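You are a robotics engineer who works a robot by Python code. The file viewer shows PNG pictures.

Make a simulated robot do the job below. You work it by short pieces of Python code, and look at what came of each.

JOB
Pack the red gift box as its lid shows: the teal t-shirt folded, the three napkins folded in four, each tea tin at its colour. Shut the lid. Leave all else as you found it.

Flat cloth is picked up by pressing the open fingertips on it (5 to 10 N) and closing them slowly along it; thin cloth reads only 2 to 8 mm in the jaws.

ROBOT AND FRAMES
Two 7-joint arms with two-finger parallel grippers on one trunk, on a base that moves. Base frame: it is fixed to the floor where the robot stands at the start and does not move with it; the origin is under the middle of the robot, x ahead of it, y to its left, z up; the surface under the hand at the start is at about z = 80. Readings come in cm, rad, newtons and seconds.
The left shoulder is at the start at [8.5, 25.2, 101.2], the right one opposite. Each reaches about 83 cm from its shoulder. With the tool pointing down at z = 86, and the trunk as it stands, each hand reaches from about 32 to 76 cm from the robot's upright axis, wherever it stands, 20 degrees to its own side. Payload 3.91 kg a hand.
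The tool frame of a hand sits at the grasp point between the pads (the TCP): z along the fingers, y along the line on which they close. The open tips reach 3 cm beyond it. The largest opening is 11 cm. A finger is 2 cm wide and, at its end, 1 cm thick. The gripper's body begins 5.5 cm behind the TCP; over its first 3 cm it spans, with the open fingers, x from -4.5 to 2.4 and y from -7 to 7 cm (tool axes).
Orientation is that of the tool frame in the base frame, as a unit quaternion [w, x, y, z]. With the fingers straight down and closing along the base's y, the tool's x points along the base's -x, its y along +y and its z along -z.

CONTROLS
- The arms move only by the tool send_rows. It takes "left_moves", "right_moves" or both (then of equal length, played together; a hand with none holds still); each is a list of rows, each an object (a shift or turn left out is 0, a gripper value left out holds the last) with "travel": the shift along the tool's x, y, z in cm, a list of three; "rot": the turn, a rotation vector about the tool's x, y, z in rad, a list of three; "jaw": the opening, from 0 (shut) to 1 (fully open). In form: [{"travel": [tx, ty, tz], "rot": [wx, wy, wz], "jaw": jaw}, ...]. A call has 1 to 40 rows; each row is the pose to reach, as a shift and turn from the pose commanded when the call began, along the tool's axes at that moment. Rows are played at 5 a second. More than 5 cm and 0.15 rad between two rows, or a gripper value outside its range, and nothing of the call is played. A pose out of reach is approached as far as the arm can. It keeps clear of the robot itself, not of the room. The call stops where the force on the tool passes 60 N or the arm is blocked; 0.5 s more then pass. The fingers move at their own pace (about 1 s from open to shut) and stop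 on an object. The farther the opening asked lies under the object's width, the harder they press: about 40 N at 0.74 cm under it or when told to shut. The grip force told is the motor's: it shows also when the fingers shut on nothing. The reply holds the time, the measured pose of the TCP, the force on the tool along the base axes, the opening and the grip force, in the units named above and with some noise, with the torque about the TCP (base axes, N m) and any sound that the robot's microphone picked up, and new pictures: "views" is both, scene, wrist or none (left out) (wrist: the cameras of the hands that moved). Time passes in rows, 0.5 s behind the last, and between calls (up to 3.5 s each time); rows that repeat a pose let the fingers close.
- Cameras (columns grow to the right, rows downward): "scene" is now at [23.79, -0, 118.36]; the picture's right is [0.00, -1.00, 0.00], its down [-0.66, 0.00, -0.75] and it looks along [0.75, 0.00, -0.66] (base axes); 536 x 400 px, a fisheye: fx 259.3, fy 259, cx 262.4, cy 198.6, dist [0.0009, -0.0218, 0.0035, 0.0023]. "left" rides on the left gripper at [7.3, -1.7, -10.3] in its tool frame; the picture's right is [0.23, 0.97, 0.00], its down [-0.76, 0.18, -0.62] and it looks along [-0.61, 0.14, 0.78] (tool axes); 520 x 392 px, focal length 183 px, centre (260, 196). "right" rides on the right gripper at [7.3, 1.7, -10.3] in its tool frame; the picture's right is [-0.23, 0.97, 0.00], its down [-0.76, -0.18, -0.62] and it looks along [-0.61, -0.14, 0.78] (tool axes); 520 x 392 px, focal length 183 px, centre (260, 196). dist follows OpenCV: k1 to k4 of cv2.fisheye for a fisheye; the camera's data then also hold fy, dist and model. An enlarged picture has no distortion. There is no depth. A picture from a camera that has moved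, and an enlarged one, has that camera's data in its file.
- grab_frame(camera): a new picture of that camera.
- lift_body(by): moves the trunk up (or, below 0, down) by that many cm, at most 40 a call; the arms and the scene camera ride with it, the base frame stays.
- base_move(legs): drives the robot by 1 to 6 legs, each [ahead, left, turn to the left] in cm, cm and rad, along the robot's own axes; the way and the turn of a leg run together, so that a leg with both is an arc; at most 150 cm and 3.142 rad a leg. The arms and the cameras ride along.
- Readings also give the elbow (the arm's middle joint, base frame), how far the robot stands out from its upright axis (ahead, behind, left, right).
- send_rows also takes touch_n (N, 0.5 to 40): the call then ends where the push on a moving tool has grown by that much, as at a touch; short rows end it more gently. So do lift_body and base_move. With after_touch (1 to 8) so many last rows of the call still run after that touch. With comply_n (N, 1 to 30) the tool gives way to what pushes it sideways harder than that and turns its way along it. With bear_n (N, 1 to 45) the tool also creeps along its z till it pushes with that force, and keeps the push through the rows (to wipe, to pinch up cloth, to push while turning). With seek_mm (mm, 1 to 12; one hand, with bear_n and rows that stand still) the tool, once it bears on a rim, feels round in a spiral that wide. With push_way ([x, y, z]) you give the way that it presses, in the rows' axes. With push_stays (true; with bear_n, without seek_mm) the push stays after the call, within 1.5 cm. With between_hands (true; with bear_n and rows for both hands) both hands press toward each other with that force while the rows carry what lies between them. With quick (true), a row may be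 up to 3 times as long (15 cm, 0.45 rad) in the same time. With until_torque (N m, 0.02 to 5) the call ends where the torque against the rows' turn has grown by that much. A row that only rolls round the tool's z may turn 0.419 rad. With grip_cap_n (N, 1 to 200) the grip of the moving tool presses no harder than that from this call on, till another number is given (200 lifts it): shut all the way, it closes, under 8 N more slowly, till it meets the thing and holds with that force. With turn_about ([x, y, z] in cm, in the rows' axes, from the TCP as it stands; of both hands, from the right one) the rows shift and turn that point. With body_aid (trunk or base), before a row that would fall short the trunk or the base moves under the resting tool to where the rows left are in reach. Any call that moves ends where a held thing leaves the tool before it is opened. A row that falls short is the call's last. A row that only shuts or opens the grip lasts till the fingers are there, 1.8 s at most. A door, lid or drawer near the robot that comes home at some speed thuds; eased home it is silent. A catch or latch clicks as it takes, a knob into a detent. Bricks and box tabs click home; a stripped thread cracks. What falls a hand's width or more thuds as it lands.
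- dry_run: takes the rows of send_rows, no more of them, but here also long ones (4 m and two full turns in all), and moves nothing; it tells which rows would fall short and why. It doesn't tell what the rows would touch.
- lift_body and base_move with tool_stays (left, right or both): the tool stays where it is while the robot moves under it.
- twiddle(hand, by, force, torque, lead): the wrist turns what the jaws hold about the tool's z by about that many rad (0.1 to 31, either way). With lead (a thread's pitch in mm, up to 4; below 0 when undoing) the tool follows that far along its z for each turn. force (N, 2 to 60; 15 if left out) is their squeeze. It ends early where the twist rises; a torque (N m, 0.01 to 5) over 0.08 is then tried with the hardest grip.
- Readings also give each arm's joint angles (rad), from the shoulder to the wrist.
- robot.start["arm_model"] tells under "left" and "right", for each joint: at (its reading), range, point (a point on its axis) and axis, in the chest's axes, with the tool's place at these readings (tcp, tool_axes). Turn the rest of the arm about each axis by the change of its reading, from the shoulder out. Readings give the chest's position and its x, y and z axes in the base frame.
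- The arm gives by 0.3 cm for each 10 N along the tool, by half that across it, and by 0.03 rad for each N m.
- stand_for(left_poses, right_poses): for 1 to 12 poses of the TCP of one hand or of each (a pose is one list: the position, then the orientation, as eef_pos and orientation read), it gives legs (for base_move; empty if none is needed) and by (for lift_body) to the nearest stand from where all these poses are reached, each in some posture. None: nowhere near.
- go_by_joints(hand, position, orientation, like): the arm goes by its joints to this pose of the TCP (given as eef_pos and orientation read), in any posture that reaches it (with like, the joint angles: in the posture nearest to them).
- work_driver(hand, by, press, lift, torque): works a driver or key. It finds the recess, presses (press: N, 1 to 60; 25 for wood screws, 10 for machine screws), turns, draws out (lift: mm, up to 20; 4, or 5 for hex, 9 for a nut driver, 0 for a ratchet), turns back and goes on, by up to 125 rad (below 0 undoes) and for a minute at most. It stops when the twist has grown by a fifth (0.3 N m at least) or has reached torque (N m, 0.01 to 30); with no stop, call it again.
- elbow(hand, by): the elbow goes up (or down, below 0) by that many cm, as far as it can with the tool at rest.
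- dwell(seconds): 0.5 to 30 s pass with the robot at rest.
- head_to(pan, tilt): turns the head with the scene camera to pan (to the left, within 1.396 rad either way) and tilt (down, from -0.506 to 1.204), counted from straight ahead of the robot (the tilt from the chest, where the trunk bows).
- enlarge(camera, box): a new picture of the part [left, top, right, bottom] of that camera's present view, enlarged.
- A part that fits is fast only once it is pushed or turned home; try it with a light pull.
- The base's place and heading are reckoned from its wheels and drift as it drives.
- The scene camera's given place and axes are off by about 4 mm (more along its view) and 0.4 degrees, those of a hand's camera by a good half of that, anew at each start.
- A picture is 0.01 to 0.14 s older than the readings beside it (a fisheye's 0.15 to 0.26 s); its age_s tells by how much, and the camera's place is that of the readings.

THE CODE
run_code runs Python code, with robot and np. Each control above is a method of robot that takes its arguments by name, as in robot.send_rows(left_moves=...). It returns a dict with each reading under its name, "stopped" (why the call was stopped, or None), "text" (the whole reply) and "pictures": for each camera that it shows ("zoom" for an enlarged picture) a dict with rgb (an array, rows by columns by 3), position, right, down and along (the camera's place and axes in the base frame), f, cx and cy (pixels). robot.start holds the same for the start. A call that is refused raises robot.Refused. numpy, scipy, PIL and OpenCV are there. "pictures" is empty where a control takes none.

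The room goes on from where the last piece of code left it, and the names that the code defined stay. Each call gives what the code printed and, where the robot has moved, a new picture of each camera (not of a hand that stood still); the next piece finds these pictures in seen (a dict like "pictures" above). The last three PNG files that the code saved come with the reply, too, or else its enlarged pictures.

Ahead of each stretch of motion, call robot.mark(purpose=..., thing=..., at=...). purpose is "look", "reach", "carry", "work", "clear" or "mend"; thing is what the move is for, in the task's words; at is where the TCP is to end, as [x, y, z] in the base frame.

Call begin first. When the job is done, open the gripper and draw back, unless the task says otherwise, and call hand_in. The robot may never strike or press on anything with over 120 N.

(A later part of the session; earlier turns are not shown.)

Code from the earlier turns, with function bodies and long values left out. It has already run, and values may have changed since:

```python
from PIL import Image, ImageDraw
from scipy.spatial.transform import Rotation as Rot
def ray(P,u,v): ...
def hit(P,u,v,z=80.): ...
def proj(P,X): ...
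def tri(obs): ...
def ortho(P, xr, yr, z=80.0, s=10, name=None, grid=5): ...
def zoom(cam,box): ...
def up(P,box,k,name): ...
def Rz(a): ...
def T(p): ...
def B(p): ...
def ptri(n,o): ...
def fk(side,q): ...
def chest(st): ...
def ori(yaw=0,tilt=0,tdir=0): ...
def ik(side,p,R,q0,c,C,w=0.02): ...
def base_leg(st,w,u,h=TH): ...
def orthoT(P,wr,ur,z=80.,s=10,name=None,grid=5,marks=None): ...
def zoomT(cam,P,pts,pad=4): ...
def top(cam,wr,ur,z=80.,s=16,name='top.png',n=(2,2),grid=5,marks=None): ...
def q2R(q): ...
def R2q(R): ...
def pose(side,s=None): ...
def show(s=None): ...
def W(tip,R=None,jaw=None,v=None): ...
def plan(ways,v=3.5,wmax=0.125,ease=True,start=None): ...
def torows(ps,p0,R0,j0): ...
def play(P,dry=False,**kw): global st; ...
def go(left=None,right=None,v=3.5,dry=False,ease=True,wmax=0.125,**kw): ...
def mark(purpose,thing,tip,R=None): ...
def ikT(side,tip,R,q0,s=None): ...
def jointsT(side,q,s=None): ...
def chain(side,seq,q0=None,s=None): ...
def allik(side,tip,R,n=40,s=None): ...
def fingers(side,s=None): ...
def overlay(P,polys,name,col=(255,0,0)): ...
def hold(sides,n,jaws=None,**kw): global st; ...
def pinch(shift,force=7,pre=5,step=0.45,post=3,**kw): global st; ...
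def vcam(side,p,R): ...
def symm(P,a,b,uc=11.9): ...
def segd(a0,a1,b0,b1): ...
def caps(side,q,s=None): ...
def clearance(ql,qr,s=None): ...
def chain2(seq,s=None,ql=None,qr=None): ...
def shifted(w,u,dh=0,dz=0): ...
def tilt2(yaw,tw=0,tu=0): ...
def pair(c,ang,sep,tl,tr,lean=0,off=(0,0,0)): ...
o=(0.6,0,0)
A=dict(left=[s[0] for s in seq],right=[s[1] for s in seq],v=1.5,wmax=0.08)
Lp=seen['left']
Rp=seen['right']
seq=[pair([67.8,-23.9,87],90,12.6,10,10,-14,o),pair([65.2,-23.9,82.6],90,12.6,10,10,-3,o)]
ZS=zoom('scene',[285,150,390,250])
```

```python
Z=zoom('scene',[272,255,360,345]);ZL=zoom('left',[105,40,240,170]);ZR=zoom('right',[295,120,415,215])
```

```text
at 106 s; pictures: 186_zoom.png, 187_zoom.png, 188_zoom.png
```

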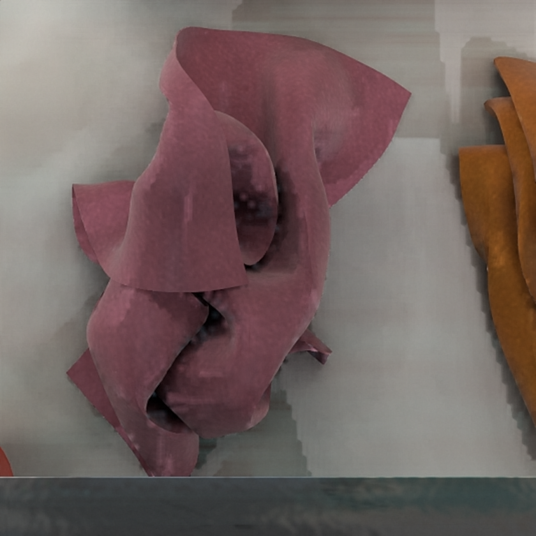

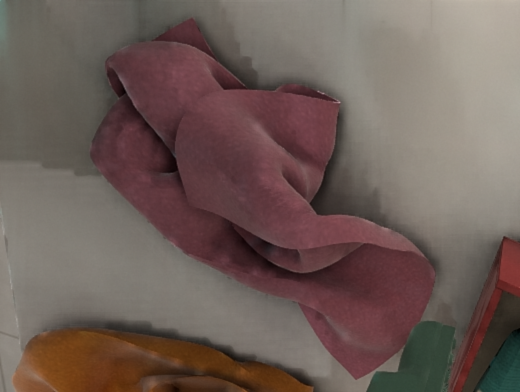

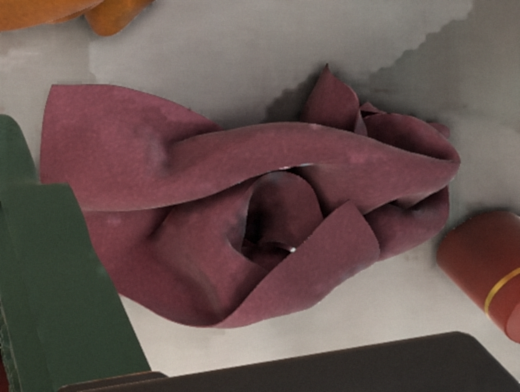

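```python
ptri('A',[(Z,411,94),(ZL,357,379),(ZR,51,85)])
ptri('B',[(Z,247,284),(ZR,350,201)])
ptri('B3',[(Z,247,284),(ZR,350,201),(ZL,187,203)])
ptri('C',[(Z,67,372),(ZL,192,18)])
ptri('D',[(Z,326,362),(ZR,327,65)])
ptri('bend',[(Z,180,30),(ZL,434,275)])
ptri('curl',[(Z,73,185),(ZL,339,101)])
orthoT(Z,(38,60),(-28,-5),80.2,36,'top.png',2)
Zo=zoom('scene',[350,235,480,340]);Zo2=zoom('right',[180,0,440,135])
Image.fromarray(Zo['rgb']).save('a.png');Image.fromarray(Zo2['rgb']).save('b.png')
```

```text
A [ 55.4 -24.9  78.8] [[-6.0, -2.8], [-6.1, -0.2], [-6.3, -0.2]]
B [ 46.5 -15.5  84.1] [[-1.4, -2.7], [1.9, -1.8]]
B3 [ 46.6 -15.4  83.9] [[-5.2, -2.8], [-1.3, -2.1], [-3.2, 1.5]]
C [44.2 -9.  78.6] [[-4.2, 1.1], [0.3, 4.5]]
D [ 44.5 -19.2  79.5] [[-1.2, -2.1], [1.5, -1.5]]
bend [ 58.4 -15.3  79.2] [[6.5, -4.0], [-0.6, -6.3]]
curl [51.4 -9.5 78.6] [[-4.9, 1.3], [-0.1, 5.0]]
at 106 s; pictures: top.png, a.png, b.png
```

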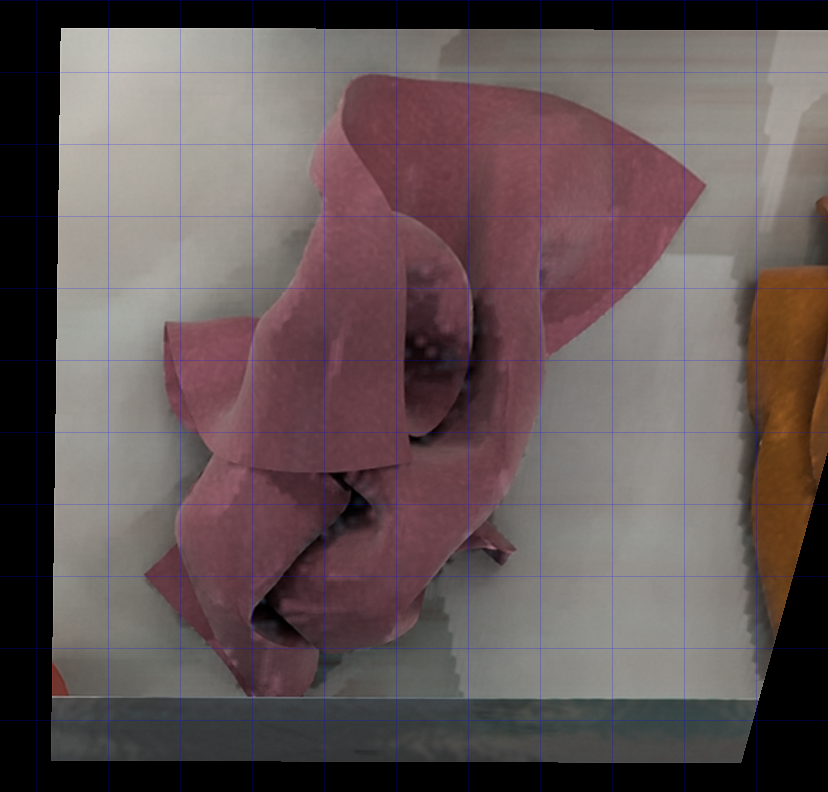

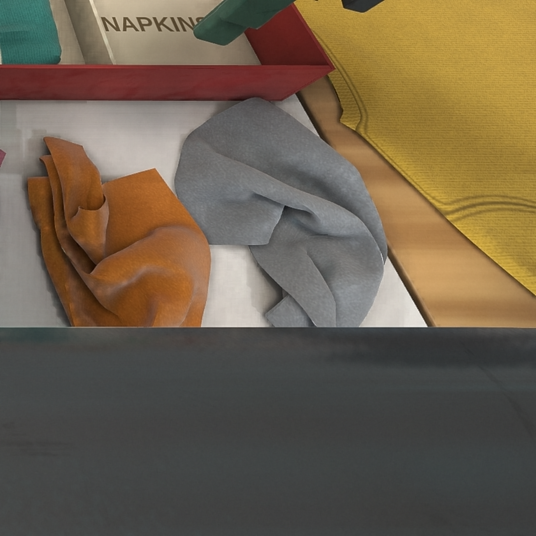

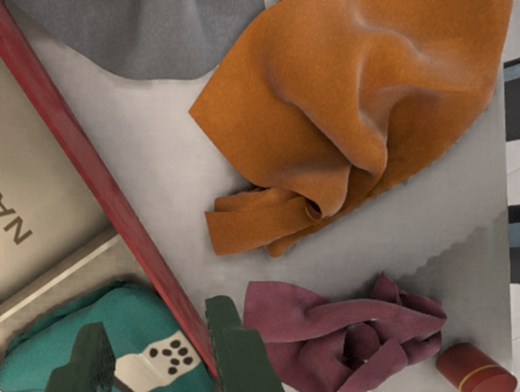

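```python
def oriY(az,side_cam,tu=0,tx=0):
    """closing line (tool y) along azimuth az; fingers lean by tu toward az; side_cam=+1: tool y points along az, -1: against"""
    yaw=az-90 if side_cam>0 else az+90
    return Rz(np.radians(az-90))@Rot.from_rotvec([np.radians(tu),0,0]).as_matrix()@Rot.from_rotvec([0,-np.radians(tx),0]).as_matrix()@ori(0 if side_cam>0 else 180)
def dirv(az): return np.array([np.cos(np.radians(az)),np.sin(np.radians(az)),0])
RA=oriY(100,1,4);print(RA.T.round(2))
cA=np.array([55.0,-24.6,80.])+dirv(100)*1.45
RLk=ori(-90,35,-90)
mark('reach','pink napkin',cA+[0,0,6],RA)
A=dict(left=[W([61,5,100],ori(-86,12,-90)),W([60,22,99],RLk,4.5)],right=[W([56.5,-27,94],ori(38)),W(cA+[0,0,6],RA,3.5)],v=4)
go(**A,dry=True);go(**A);show()
PR=top('right',(48,61),(-30,-15),z=80.1,s=40,name='tr.png',n=(1,1),grid=1,marks=[cA])
```

```text
[[-0.98 -0.17  0.  ]
 [-0.17  0.98  0.07]
 [-0.01  0.07 -1.  ]]
every row is in reach
t 108.8 stopped: None
  left tcp [ 60.09  23.68 101.38] tip [60.08 21.97 98.92] F [ 0.4  0.3 -0.1] w 4.5 g 0.1 q [ 1.89  1.38 -1.37  2.07  2.07 -1.27 -0.94]
  right tcp [ 54.72 -23.35  88.97] tip [ 54.69 -23.13  85.98] F [-0.3  0.2 -0.3] w 3.46 g 0.0 q [ 1.61  0.87 -1.38  2.32  1.31 -1.58  1.23]
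   ["left joints allow a turn about the tool's z of: [2.094, -4.014]", "right joints allow a turn about the tool's z of: [1.745, -4.189]"]
at 109 s; pictures: scene, right, left, tr.png
```

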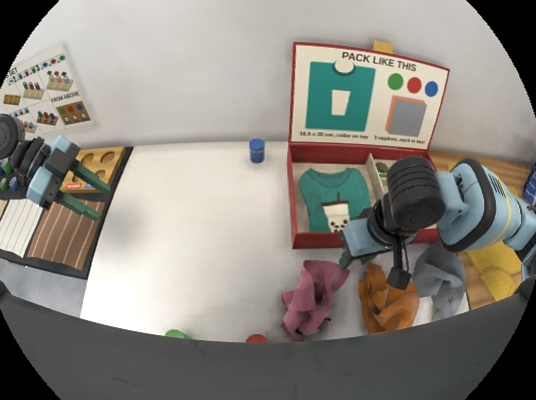

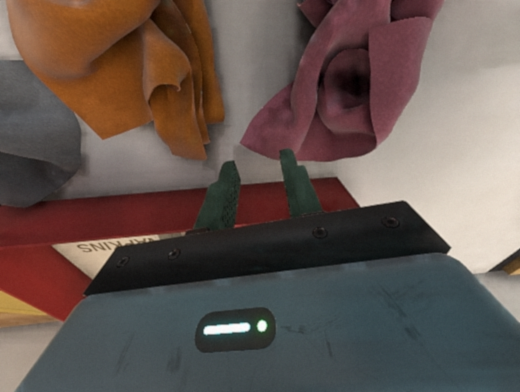

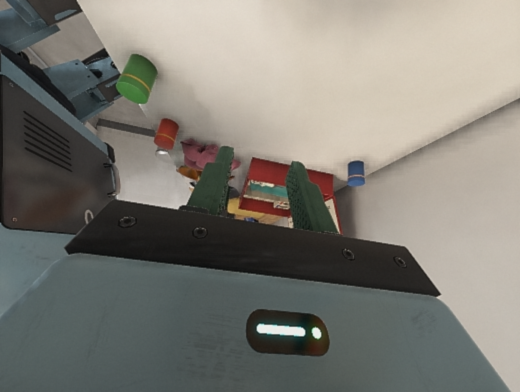

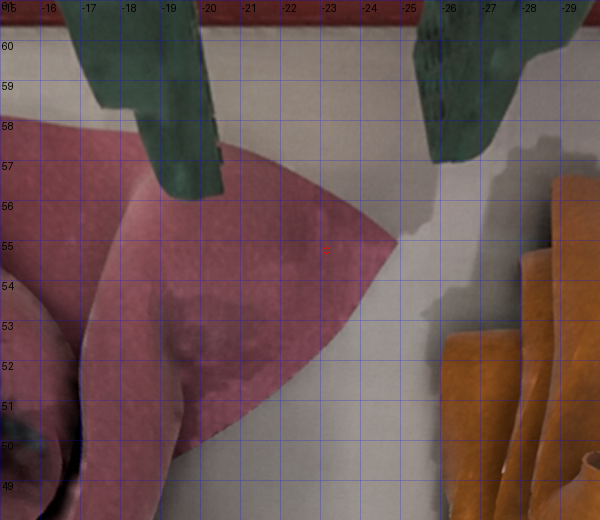

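```python
cA=np.array([54.95,-24.9,80.])+dirv(100)*1.5
mark('reach','pink napkin',cA,RA)
go(right=[W(cA+[0,0,0.55],RA)],v=2.5)
mark('work','pink napkin',cA+dirv(100)*1.5,RA)
pinch({'right':dirv(100)*1.5},force=7,pre=5,post=4);show()
ZR=zoom('right',[200,100,330,200])
```

```text
t 113.7 stopped: None
  left tcp [ 60.08  23.68 101.38] tip [60.07 21.96 98.92] F [ 0.3  0.1 -0.2] w 4.5 g 0.0 q [ 1.9   1.38 -1.37  2.07  2.07 -1.28 -0.94]
  right tcp [ 54.47 -22.08  82.77] tip [ 54.42 -21.86  79.78] F [0.1 0.6 4.3] w 0.07 g 39.7 q [ 1.51  0.82 -1.47  2.25  1.16 -1.5   1.23]
   ["right joints allow a turn about the tool's z of: [2.094, -4.363]"]
at 114 s; pictures: scene, right, 198_zoom.png
```

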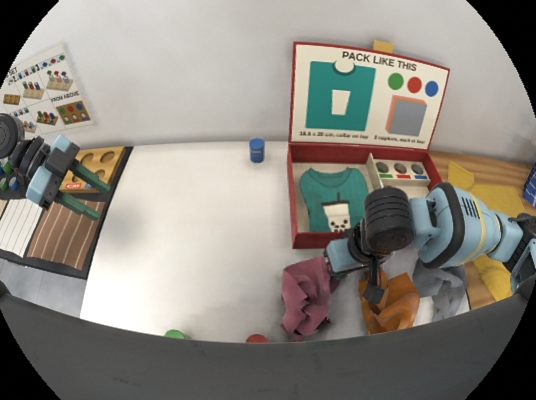

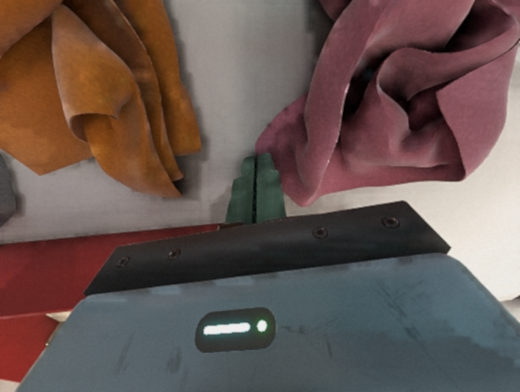

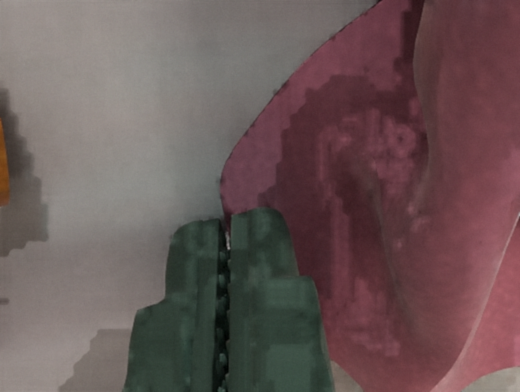

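```python
mark('work','pink napkin',[60,2,119])
go(right=[W([54,-21,85],None),W([53.5,-19.5,93],oriY(105,1,5))],v=3);show()
```

```text
t 115.6 stopped: None
  left tcp [ 60.1   23.66 101.39] tip [60.09 21.95 98.93] F [ 0.1  0.  -0.2] w 4.5 g 0.1 q [ 1.9   1.38 -1.37  2.07  2.07 -1.28 -0.94]
  right tcp [ 53.53 -19.66  95.74] tip [ 53.48 -19.45  92.75] F [-0.3  0.1 -0.4] w 0.04 g 40.1 q [ 1.75  0.74 -1.29  2.35  1.52 -1.7   1.32]
   ["right joints allow a turn about the tool's z of: [1.571, -4.189]"]
at 116 s; pictures: scene, right
```

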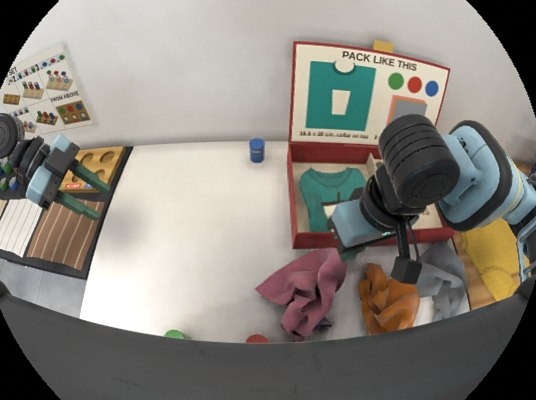

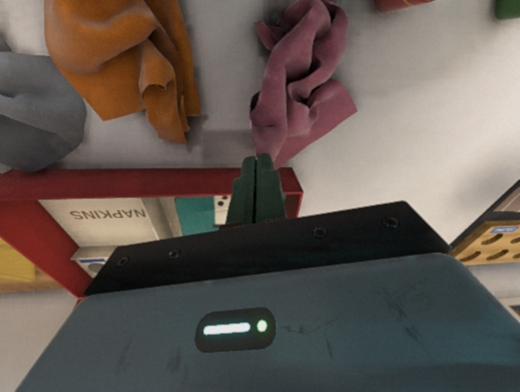

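```python
Z=zoom('scene',[250,240,355,345]);ZR=zoom('right',[225,0,375,175]);ZL=zoom('left',[150,125,260,205])
```

```text
at 116 s; pictures: 202_zoom.png, 203_zoom.png, 204_zoom.png
```

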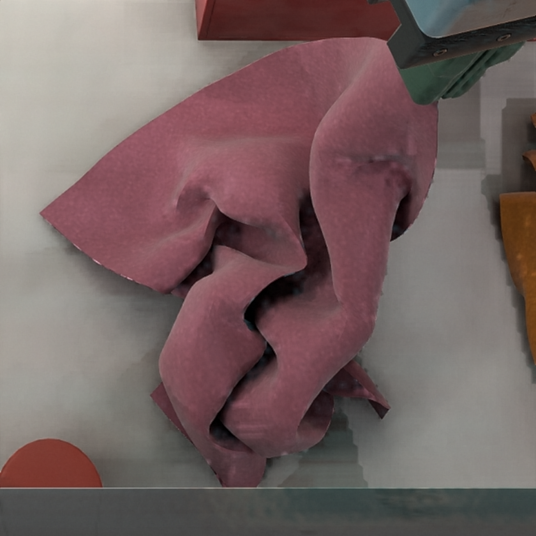

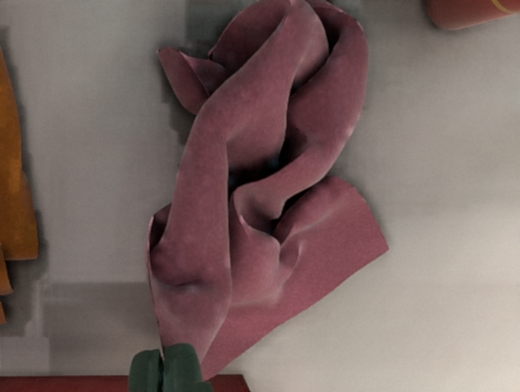

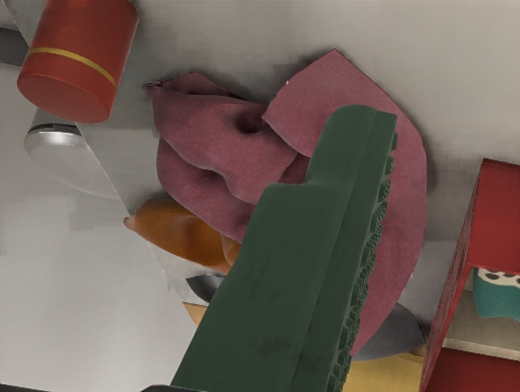

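```python
def corner(P,c,e1,e2,z=80.15):
    p=T(hit(P,*c,z));a=T(hit(P,*e1,z))-p;b=T(hit(P,*e2,z))-p;a/=np.linalg.norm(a);b/=np.linalg.norm(b);m=a+b
    az=np.degrees(np.arctan2(m[1],m[0]));print('corner',p.round(2),'bisector az %.0f'%az,'angle %.0f'%np.degrees(np.arccos(a@b)));return p,az
pB,azB=corner(Z,(40,213),(100,160),(95,260));corner(ZL,(335,47),(380,95),(287,82));corner(ZR,(388,249),(330,293),(360,195))
RB=oriY(azB,-1,4);print(RB.T.round(2))
cB=pB+[0.7,0.5,-0.15]+dirv(azB)*1.5
chain2([((cB+[0,0,4.5],RB),(pose('right')[0]+3*pose('right')[1][:,2],pose('right')[1]))])
mark('reach','pink napkin',cB+[0,0,4.5],RB)
A=dict(left=[W([55,7,89],ori(-35,12,-90),3.5),W(cB+[0,0,4.5],RB,3.5)],v=4)
go(**A,dry=True);go(**A);show()
PL=top('left',(45,58),(-12,2),z=80.1,s=40,name='tl.png',n=(1,1),grid=1,marks=[cB])
```

```text
corner [51.73 -4.17 80.15] bisector az -89 angle 81
corner [52.65 -3.02 80.15] bisector az -89 angle 66
corner [51.98 -5.12 80.15] bisector az -92 angle 89
[[-1.   -0.01 -0.  ]
 [-0.01  1.   -0.07]
 [ 0.   -0.07 -1.  ]]
[52. -5. 84.] [ 53. -19.  93.] err 0.0 0.0 (np.float64(3.8), 'fore', 'body') [ 1.7  0.3 -1.5  2.1  1.2 -1.6  1.8] [ 1.8  0.7 -1.3  2.4  1.5 -1.7  1.3]
every row is in reach
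t 119.4 stopped: None
  left tcp [52.5  -5.02 87.53] tip [52.51 -5.23 84.54] F [-0.1  0.6  0. ] w 3.49 g 0.1 q [ 1.82  0.31 -1.66  2.12  1.31 -1.47  1.84]
  right tcp [ 53.54 -19.65  95.74] tip [ 53.48 -19.43  92.75] F [-0.2  0.2 -0.5] w 0.04 g 40.1 q [ 1.75  0.74 -1.29  2.35  1.52 -1.7   1.32]
   ["left joints allow a turn about the tool's z of: [4.887, -1.396]"]
at 119 s; pictures: scene, left, tl.png
```

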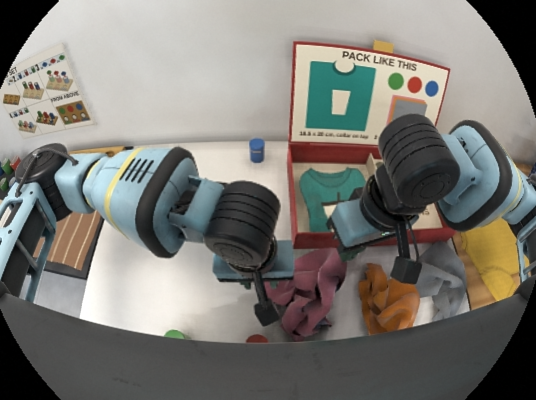

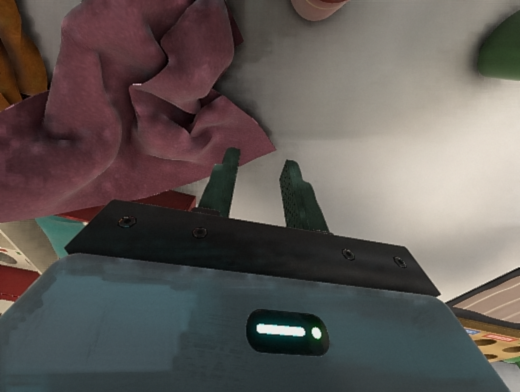

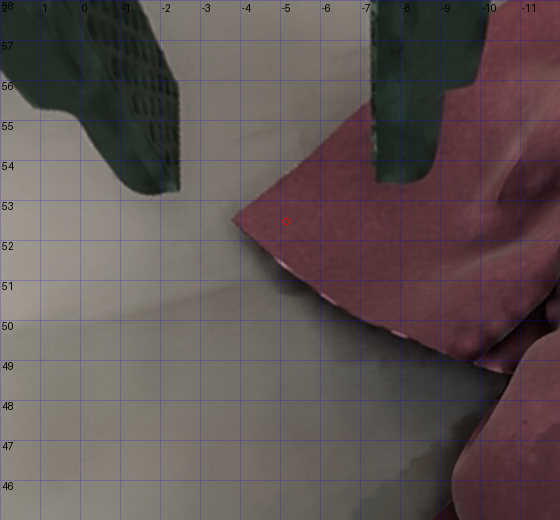

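```python
cB=np.array([52.5,-3.8,80.])+dirv(azB)*1.6
mark('reach','pink napkin',cB,RB)
go(left=[W(cB+[0,0,0.7],RB)],v=2.2)
mark('work','pink napkin',cB+dirv(azB)*1.0,RB)
pinch({'left':dirv(azB)*1.0},force=7,pre=5,post=4);show()
ZL=zoom('left',[200,100,330,200])
```

```text
t 124.3 stopped: None
  left tcp [52.57 -6.28 82.91] tip [52.56 -6.49 79.92] F [0.  1.5 5.1] w 0.0 g 30.7 q [ 1.73  0.27 -1.72  2.03  1.21 -1.43  1.82]
  right tcp [ 53.51 -19.65  95.73] tip [ 53.46 -19.43  92.74] F [-0.2  0.  -0.3] w 0.04 g 40.3 q [ 1.75  0.74 -1.29  2.35  1.51 -1.7   1.32]
   ["left joints allow a turn about the tool's z of: [4.887, -1.571]"]
at 124 s; pictures: scene, left, 212_zoom.png
```

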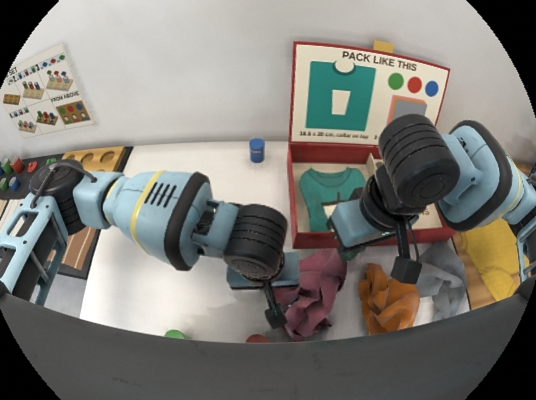

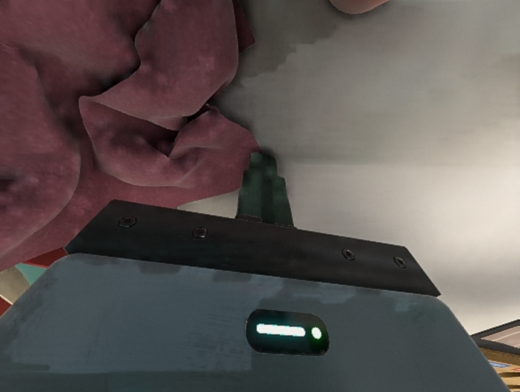

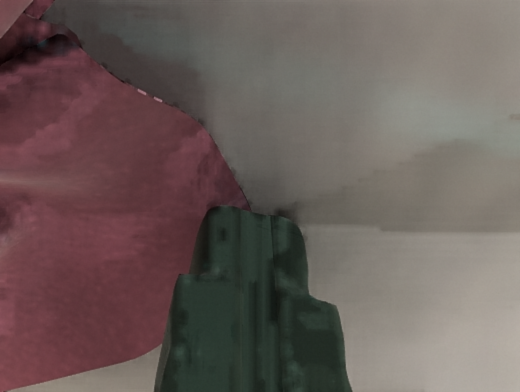

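```python
mark('work','pink napkin',[52.5,-6.5,84],RB)
go(left=[W([52.55,-6.3,84.2],RB)],v=2.2);show()
ZL=zoom('left',[170,80,330,200])
```

```text
t 125.7 stopped: None
  left tcp [52.49 -6.04 86.97] tip [52.51 -6.25 83.98] F [ 0.1  0.4 -0.1] w 0.0 g 30.7 q [ 1.79  0.28 -1.65  2.09  1.29 -1.49  1.83]
  right tcp [ 53.54 -19.67  95.74] tip [ 53.49 -19.45  92.75] F [-0.2  0.  -0.3] w 0.04 g 40.3 q [ 1.75  0.74 -1.29  2.35  1.52 -1.7   1.32]
   ["left joints allow a turn about the tool's z of: [4.887, -1.222]"]
at 126 s; pictures: scene, left, 215_zoom.png
```

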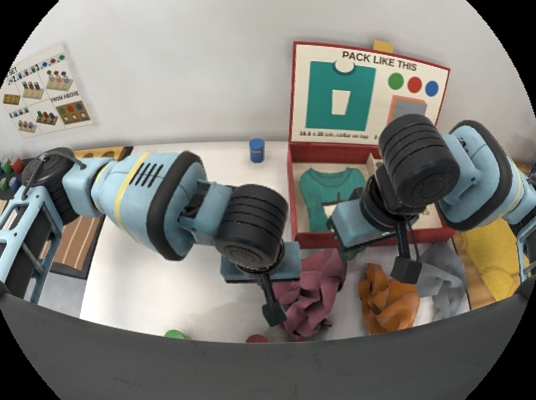

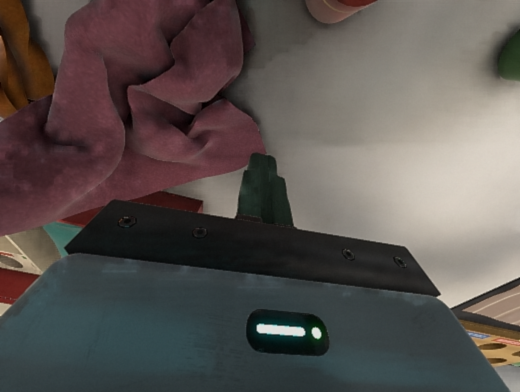

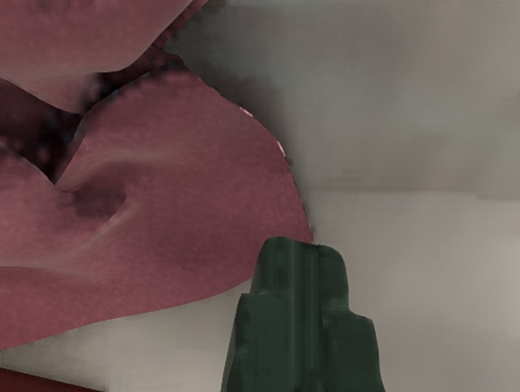

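```python
P=robot.grab_frame(camera='right')['pictures']['right']
Z=zoomT('right',P,[[48,-2,80],[56,-2,88],[56,-12,80],[48,-12,88]],pad=6)
```

```text
at 126 s; pictures: 218_zoom.png
```

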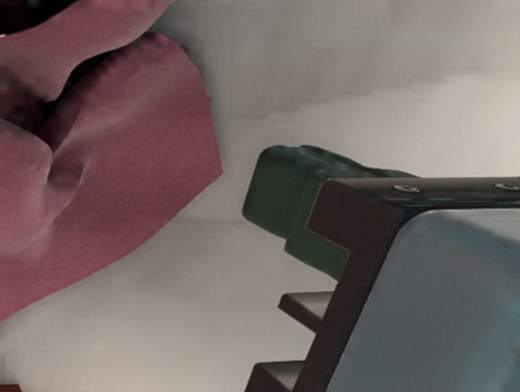

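```python
pB,az=corner(Z,(221,173),(160,222),(208,90))
RB=oriY(-90,-1,0)
mark('mend','pink napkin',[52.5,-8,80],RB)
go(left=[W([52.6,-7.6,83.6],RB,3.0,v=0.5)]);show()
PL=top('left',(45,58),(-14,0),z=80.1,s=40,name='tl.png',n=(1,1),grid=1)
```

```text
corner [52.41 -7.04 80.15] bisector az -100 angle 108
t 126.9 stopped: None
  left tcp [52.66 -7.55 86.58] tip [52.64 -7.55 83.58] F [-0.   0.6 -0.1] w 3.02 g 0.0 q [ 1.8   0.19 -1.66  2.    1.32 -1.54  1.83]
  right tcp [ 53.54 -19.66  95.74] tip [ 53.48 -19.44  92.75] F [-0.2  0.  -0.3] w 0.04 g 40.0 q [ 1.75  0.74 -1.29  2.35  1.52 -1.7   1.32]
   ["left joints allow a turn about the tool's z of: [4.887, -1.396]"]
at 127 s; pictures: scene, left, tl.png
```

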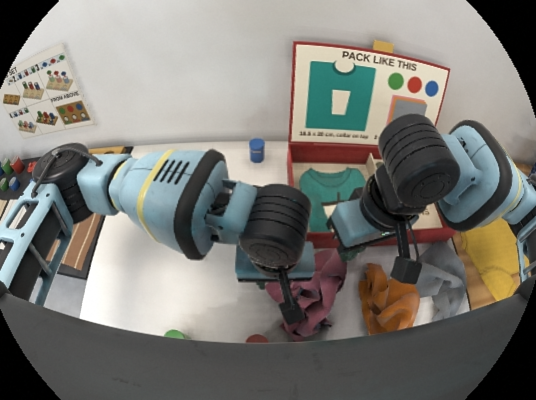

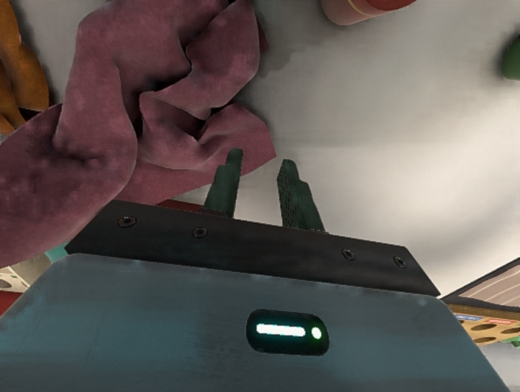

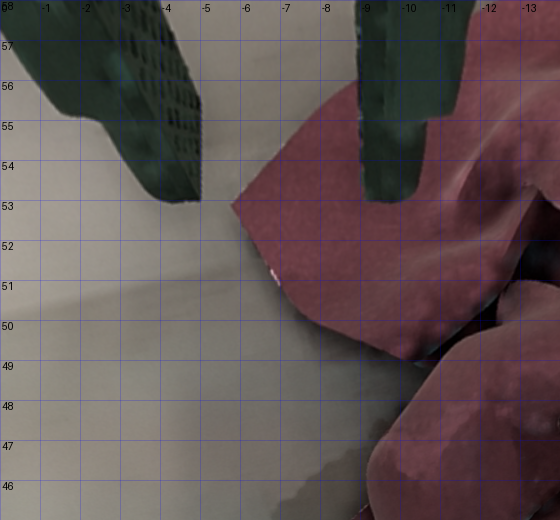

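```python
cB=np.array([52.95,-8.45,80.])
mark('mend','pink napkin',cB,RB)
go(left=[W(cB+[0,0,0.6],RB)],v=2.0)
pinch({'left':[0,0,0]},force=7,pre=5,step=0.6,post=1);show()
ZL=zoom('left',[200,100,330,200])
```

```text
t 131.4 stopped: None
  left tcp [52.91 -8.63 82.98] tip [52.91 -8.63 79.98] F [-0.5 -0.3  7.1] w 0.14 g 37.1 q [ 1.75  0.16 -1.73  1.93  1.25 -1.48  1.8 ]
  right tcp [ 53.51 -19.66  95.74] tip [ 53.45 -19.44  92.75] F [-0.1 -0.  -0.3] w 0.04 g 40.3 q [ 1.75  0.74 -1.29  2.35  1.52 -1.7   1.32]
   ["left joints allow a turn about the tool's z of: [4.887, -1.396]"]
at 131 s; pictures: scene, left, 225_zoom.png
```

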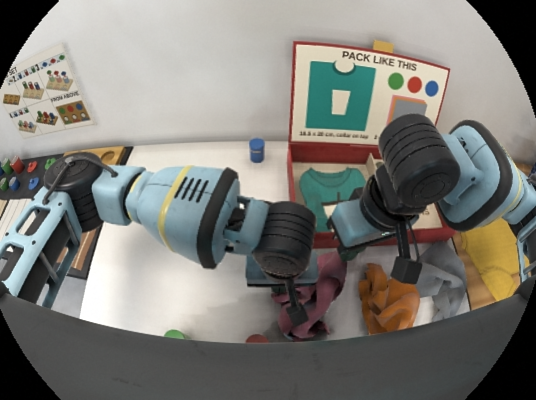

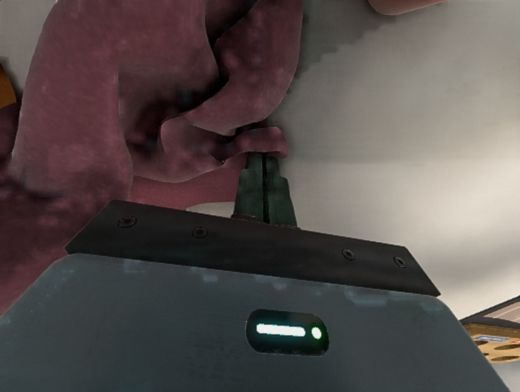

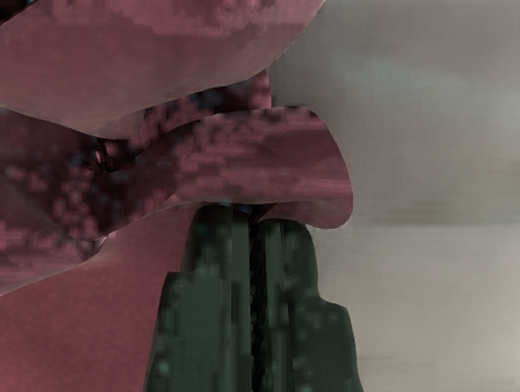

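```python
def HL(v=25,lean=0): return tilt2(-90,lean,0) if v==0 else Rot.from_rotvec([0,-np.radians(lean),0]).as_matrix()@ori(-90,v,-90)
def HR(v=25,lean=0): return tilt2(90,lean,0) if v==0 else Rot.from_rotvec([0,-np.radians(lean),0]).as_matrix()@ori(90,v,90)
mark('work','pink napkin',[64,22,112],HL())
A=dict(left=[W([53,-6.5,86],ori(-15)),W([54,-0.5,98],ori(-50,8,-90)),W([56.5,8,108],ori(-80,18,-90)),W([64,22,112],HL())],
       right=[W([53.5,-20,95],ori(30,3,90)),W([54,-20,101],ori(58,10,90)),W([56.5,-12.5,108.5],ori(82,18,90)),W([64,0,112],HR())],v=3)
go(**A,dry=True);go(**A);show()
Z=zoom('scene',[100,90,320,290])
```

```text
every row is in reach
t 135.9 stopped: None
  left tcp [ 63.71  23.28 114.64] tip [ 63.72  22.04 111.91] F [ 0.2  0.4 -0.3] w 0.14 g 37.6 q [ 1.98  1.09 -0.98  1.85  2.02 -1.78 -0.66]
  right tcp [ 64.04  -1.28 114.74] tip [ 6.4030e+01 -1.0000e-02  1.1202e+02] F [ 0.   0.  -0.5] w 0.0 g 40.2 q [ 2.03  0.22 -1.06  1.66  1.68 -1.64 -0.09]
   ["left joints allow a turn about the tool's z of: [2.443, -3.665]", "right joints allow a turn about the tool's z of: [3.142, -2.793]"]
at 136 s; pictures: scene, right, left, 229_zoom.png
```

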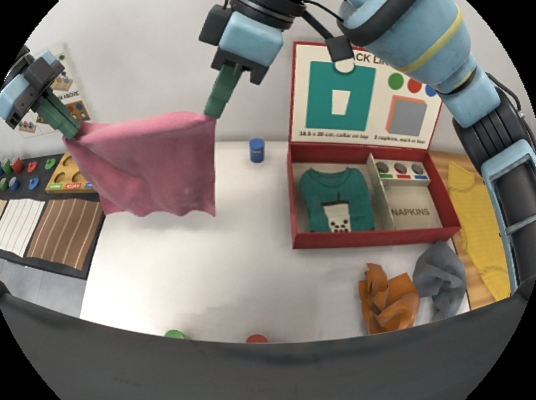

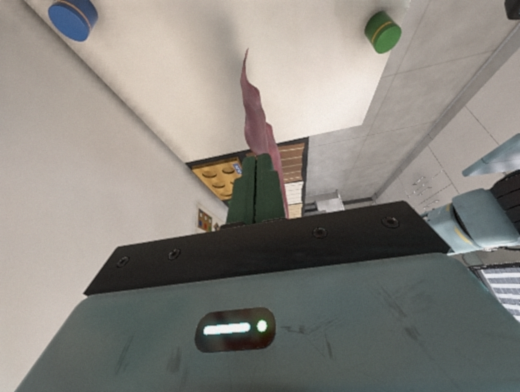

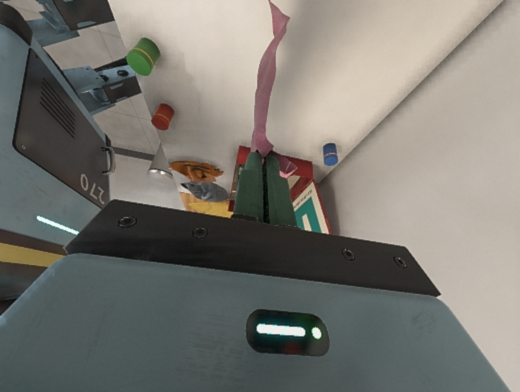

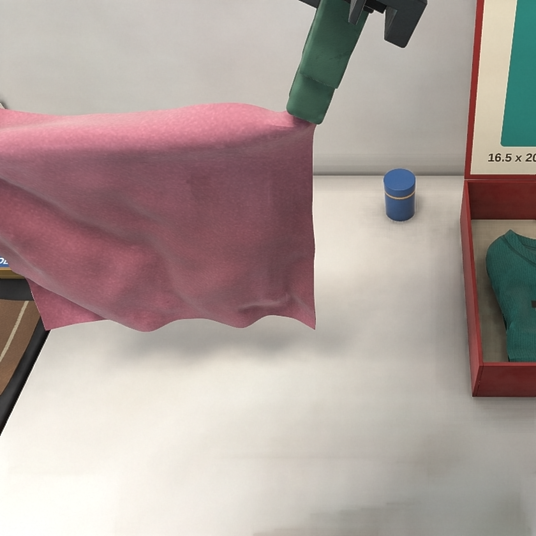

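```python
Rp=seen['right'];Lp=seen['left']
def hitw(P,u,v,w):
    d=T(ray(P,u,v));p=T(P['position']);return p+d*(w-p[0])/d[0]
ptri('bottom R',[(Z,315,328),(Rp,247,49)]);ptri('bottom L',[(Z,47,329),(Lp,271,2)])
print(hitw(Z,315,328,64).round(1),hitw(Z,47,329,64).round(1),hitw(Z,315,125,63.6).round(1))
Z2=zoom('scene',[45,90,135,180]);ZL=zoom('left',[215,100,325,200]);ZR=zoom('right',[205,90,315,200])
```

```text
bottom R [64.4  3.3 87.2] [[3.3, 2.0], [-0.2, 3.0]]
bottom L [61.9 26.1 92.1] [[2.3, -2.6], [-1.7, -2.5]]
[64.   3.4 88.3] [64.  29.2 88.2] [ 6.360e+01 -1.000e-01  1.118e+02]
at 139 s; pictures: 231_zoom.png, 232_zoom.png, 233_zoom.png
```

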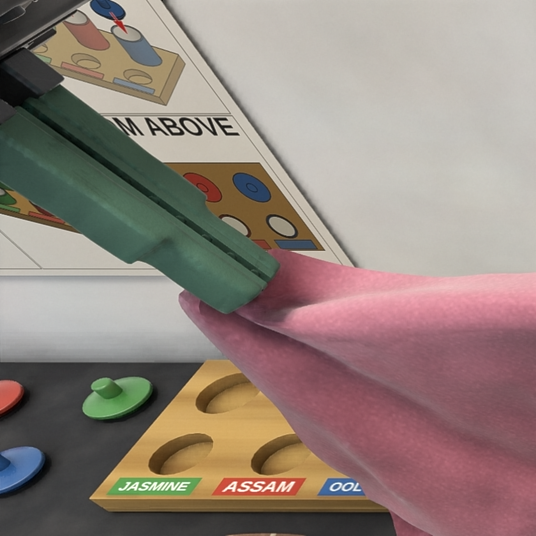

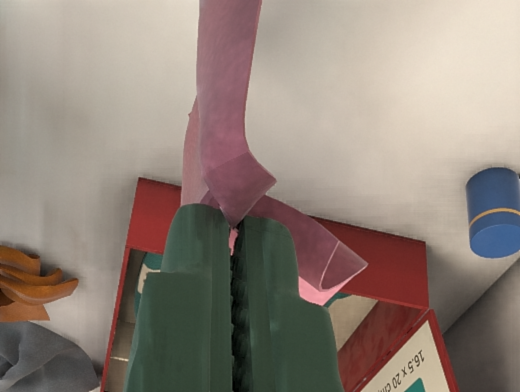

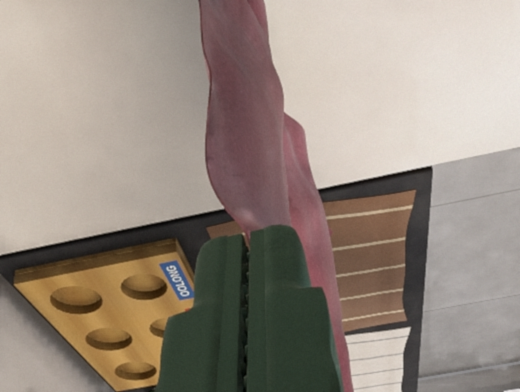

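```python
uL,uR=18.3,-3.9
pa=[(71,110,8),(75.5,105.6,14),(72.5,103,16),(66,99.3,16),(59.5,95.5,12),(54,92.3,6)]
mark('work','pink napkin',[54,uL,90],HL(20,6))
A=dict(left=[W([w+0.2,uL,z-2.1],HL(22,l)) for w,z,l in pa],right=[W([w,uR,z],HR(22,l)) for w,z,l in pa],v=2.2)
go(**A,dry=True);go(**A);show()
PS=top('scene',(46,80),(-12,28),z=80.1,s=22,n=(1,1),grid=2)
```

```text
every row is in reach
t 143.3 stopped: None
  left tcp [53.91 19.36 92.99] tip [54.2  18.21 90.23] F [ 0.2  0.2 -0.1] w 0.14 g 37.0 q [ 1.48  1.37 -1.18  2.43  1.53 -1.17 -0.58]
  right tcp [53.75 -5.08 95.09] tip [54.03 -3.95 92.33] F [-0.1  0.2 -0.4] w 0.0 g 40.0 q [ 1.67  0.42 -1.33  2.26  1.21 -1.48  0.17]
   ["left joints allow a turn about the tool's z of: [2.269, -3.491]", "right joints allow a turn about the tool's z of: [3.142, -3.316]"]
at 143 s; pictures: scene, right, left, top.png
```

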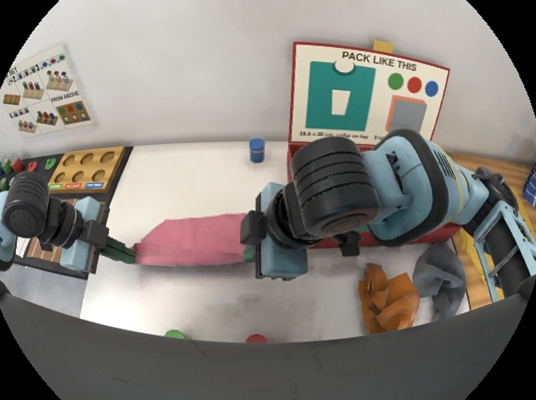

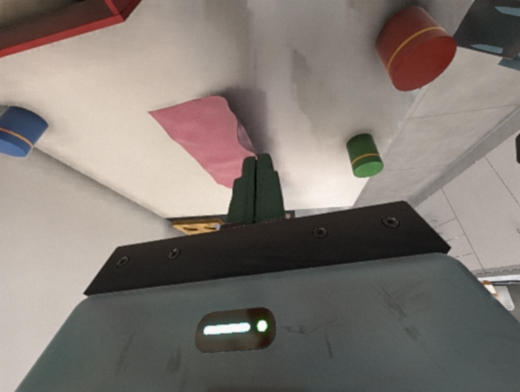

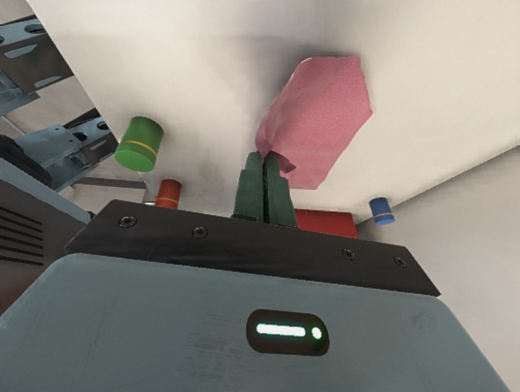

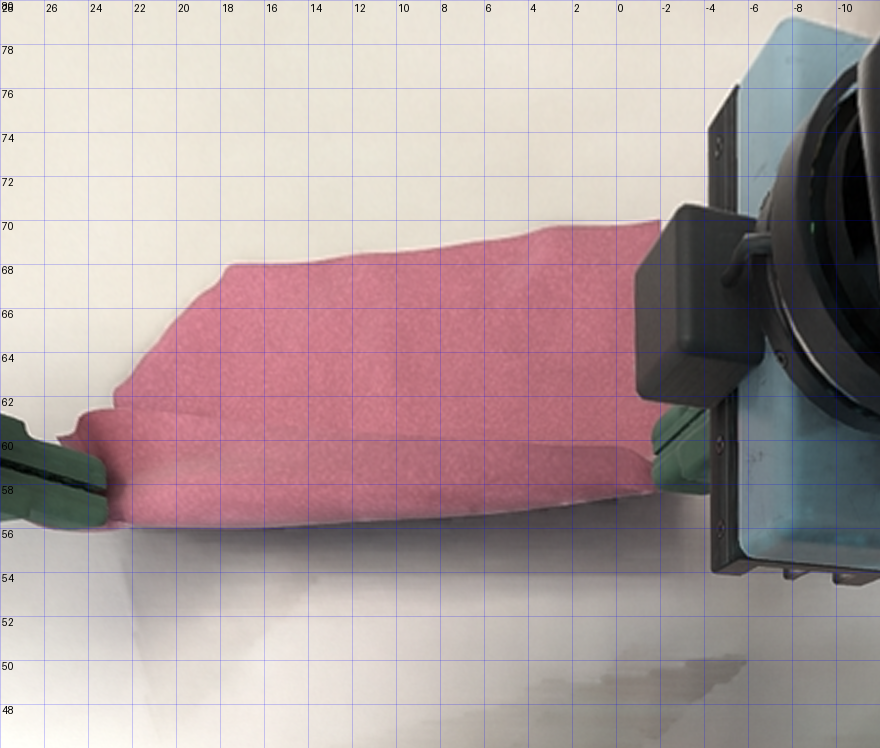

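```python
pa=[(53.5,98,4),(51.5,104.5,0),(49,108,-4)]
mark('mend','pink napkin',[49,uL,106],HL(20,-4))
A=dict(left=[W([w+0.2,uL,z-2.3],HL(22,l)) for w,z,l in pa],right=[W([w,uR,z],HR(22,l)) for w,z,l in pa],v=2.5)
go(**A,dry=True);go(**A);show()
ZL=zoom('left',[200,0,340,200]);ZR=zoom('right',[190,20,330,200])
```

```text
every row is in reach
t 145.8 stopped: None
  left tcp [ 49.44  19.34 108.49] tip [ 49.26  18.22 105.71] F [ 0.3  0.  -0.2] w 0.14 g 37.1 q [ 1.88  1.33 -0.96  2.42  2.13 -1.58 -0.38]
  right tcp [ 49.23  -5.02 110.76] tip [ 49.02  -3.9  107.99] F [ 0.1  0.6 -0.6] w 0.0 g 40.2 q [ 1.95  0.31 -1.03  2.21  1.77 -1.64  0.36]
   ["left joints allow a turn about the tool's z of: [2.618, -3.316]", "right joints allow a turn about the tool's z of: [3.142, -3.316]"]
at 146 s; pictures: scene, right, left, 241_zoom.png, 242_zoom.png
```

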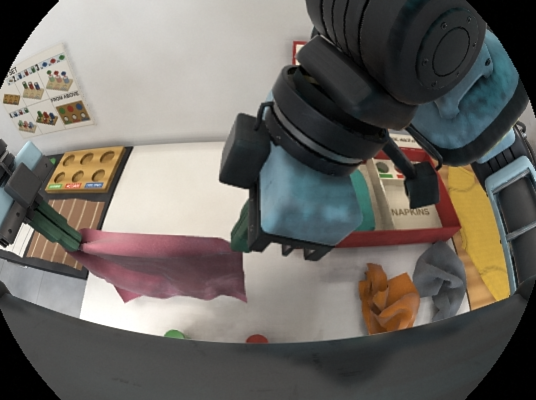

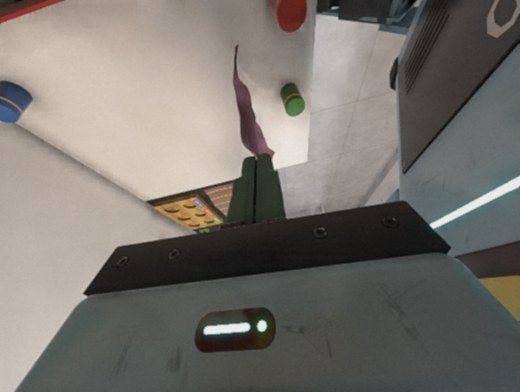

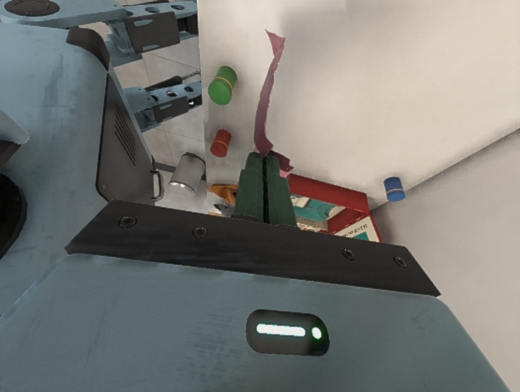

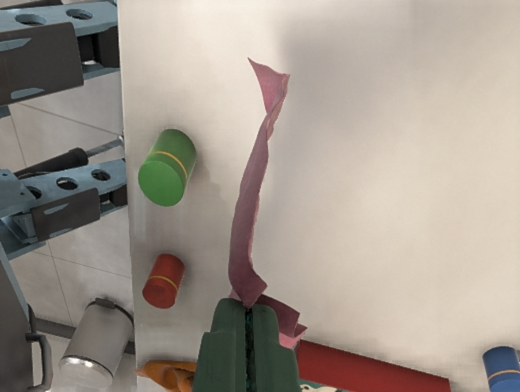

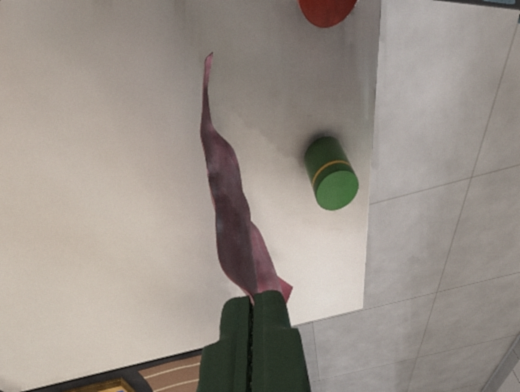

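```python
def laypath(l,D0,D1,sgn,hs=(0.93,0.75,0.45,0.18),hend=0.8):
    """fingertip (w,z) for a sheet of hanging length l whose bottom edge goes from D0 to D1"""
    out=[(D0,80+l+0.3)]
    for f in hs:
        h=l*f; D=D0+(D1-D0)*(1-f)**0.5; out.append((D+sgn*(l-h),80+h))
    out.append((D1+sgn*(l-hend),80+hend)); return out
pl_=laypath(22.4,50.4,54.3,1);pr_=laypath(24.7,50.2,54.0,1);ln=[-5,-6,-8,-10,-10,-10];vv=[22,22,21,19,17,16]
mark('work','pink napkin',[pl_[-1][0],uL,80.8],HL(16,-10))
A=dict(left=[W([w,uL,z],HL(v_,l)) for (w,z),l,v_ in zip(pl_,ln,vv)],right=[W([w,uR,z+0.2],HR(v_,l)) for (w,z),l,v_ in zip(pr_,ln,vv)],v=2.4)
go(**A,dry=True);go(**A);show()
PS=top('scene',(48,84),(-10,28),z=80.1,s=24,n=(1,1),grid=2)
```

```text
every row is in reach
t 150.1 stopped: None
  left tcp [76.35 19.17 83.52] tip [75.85 18.34 80.68] F [ 0.2 -0.   0.2] w 0.14 g 36.6 q [ 1.63  0.66 -1.3   1.22  1.6  -1.5  -1.04]
  right tcp [78.39 -4.87 83.86] tip [77.88 -4.05 81.02] F [-0.1  0.3 -0.2] w 0.0 g 39.6 q [ 1.69  0.01 -1.3   0.78  1.47 -1.46 -0.84]
   ["left joints allow a turn about the tool's z of: [1.92, -4.014]", "right joints allow a turn about the tool's z of: [3.84, -2.094]"]
at 150 s; pictures: scene, right, left, top.png
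```

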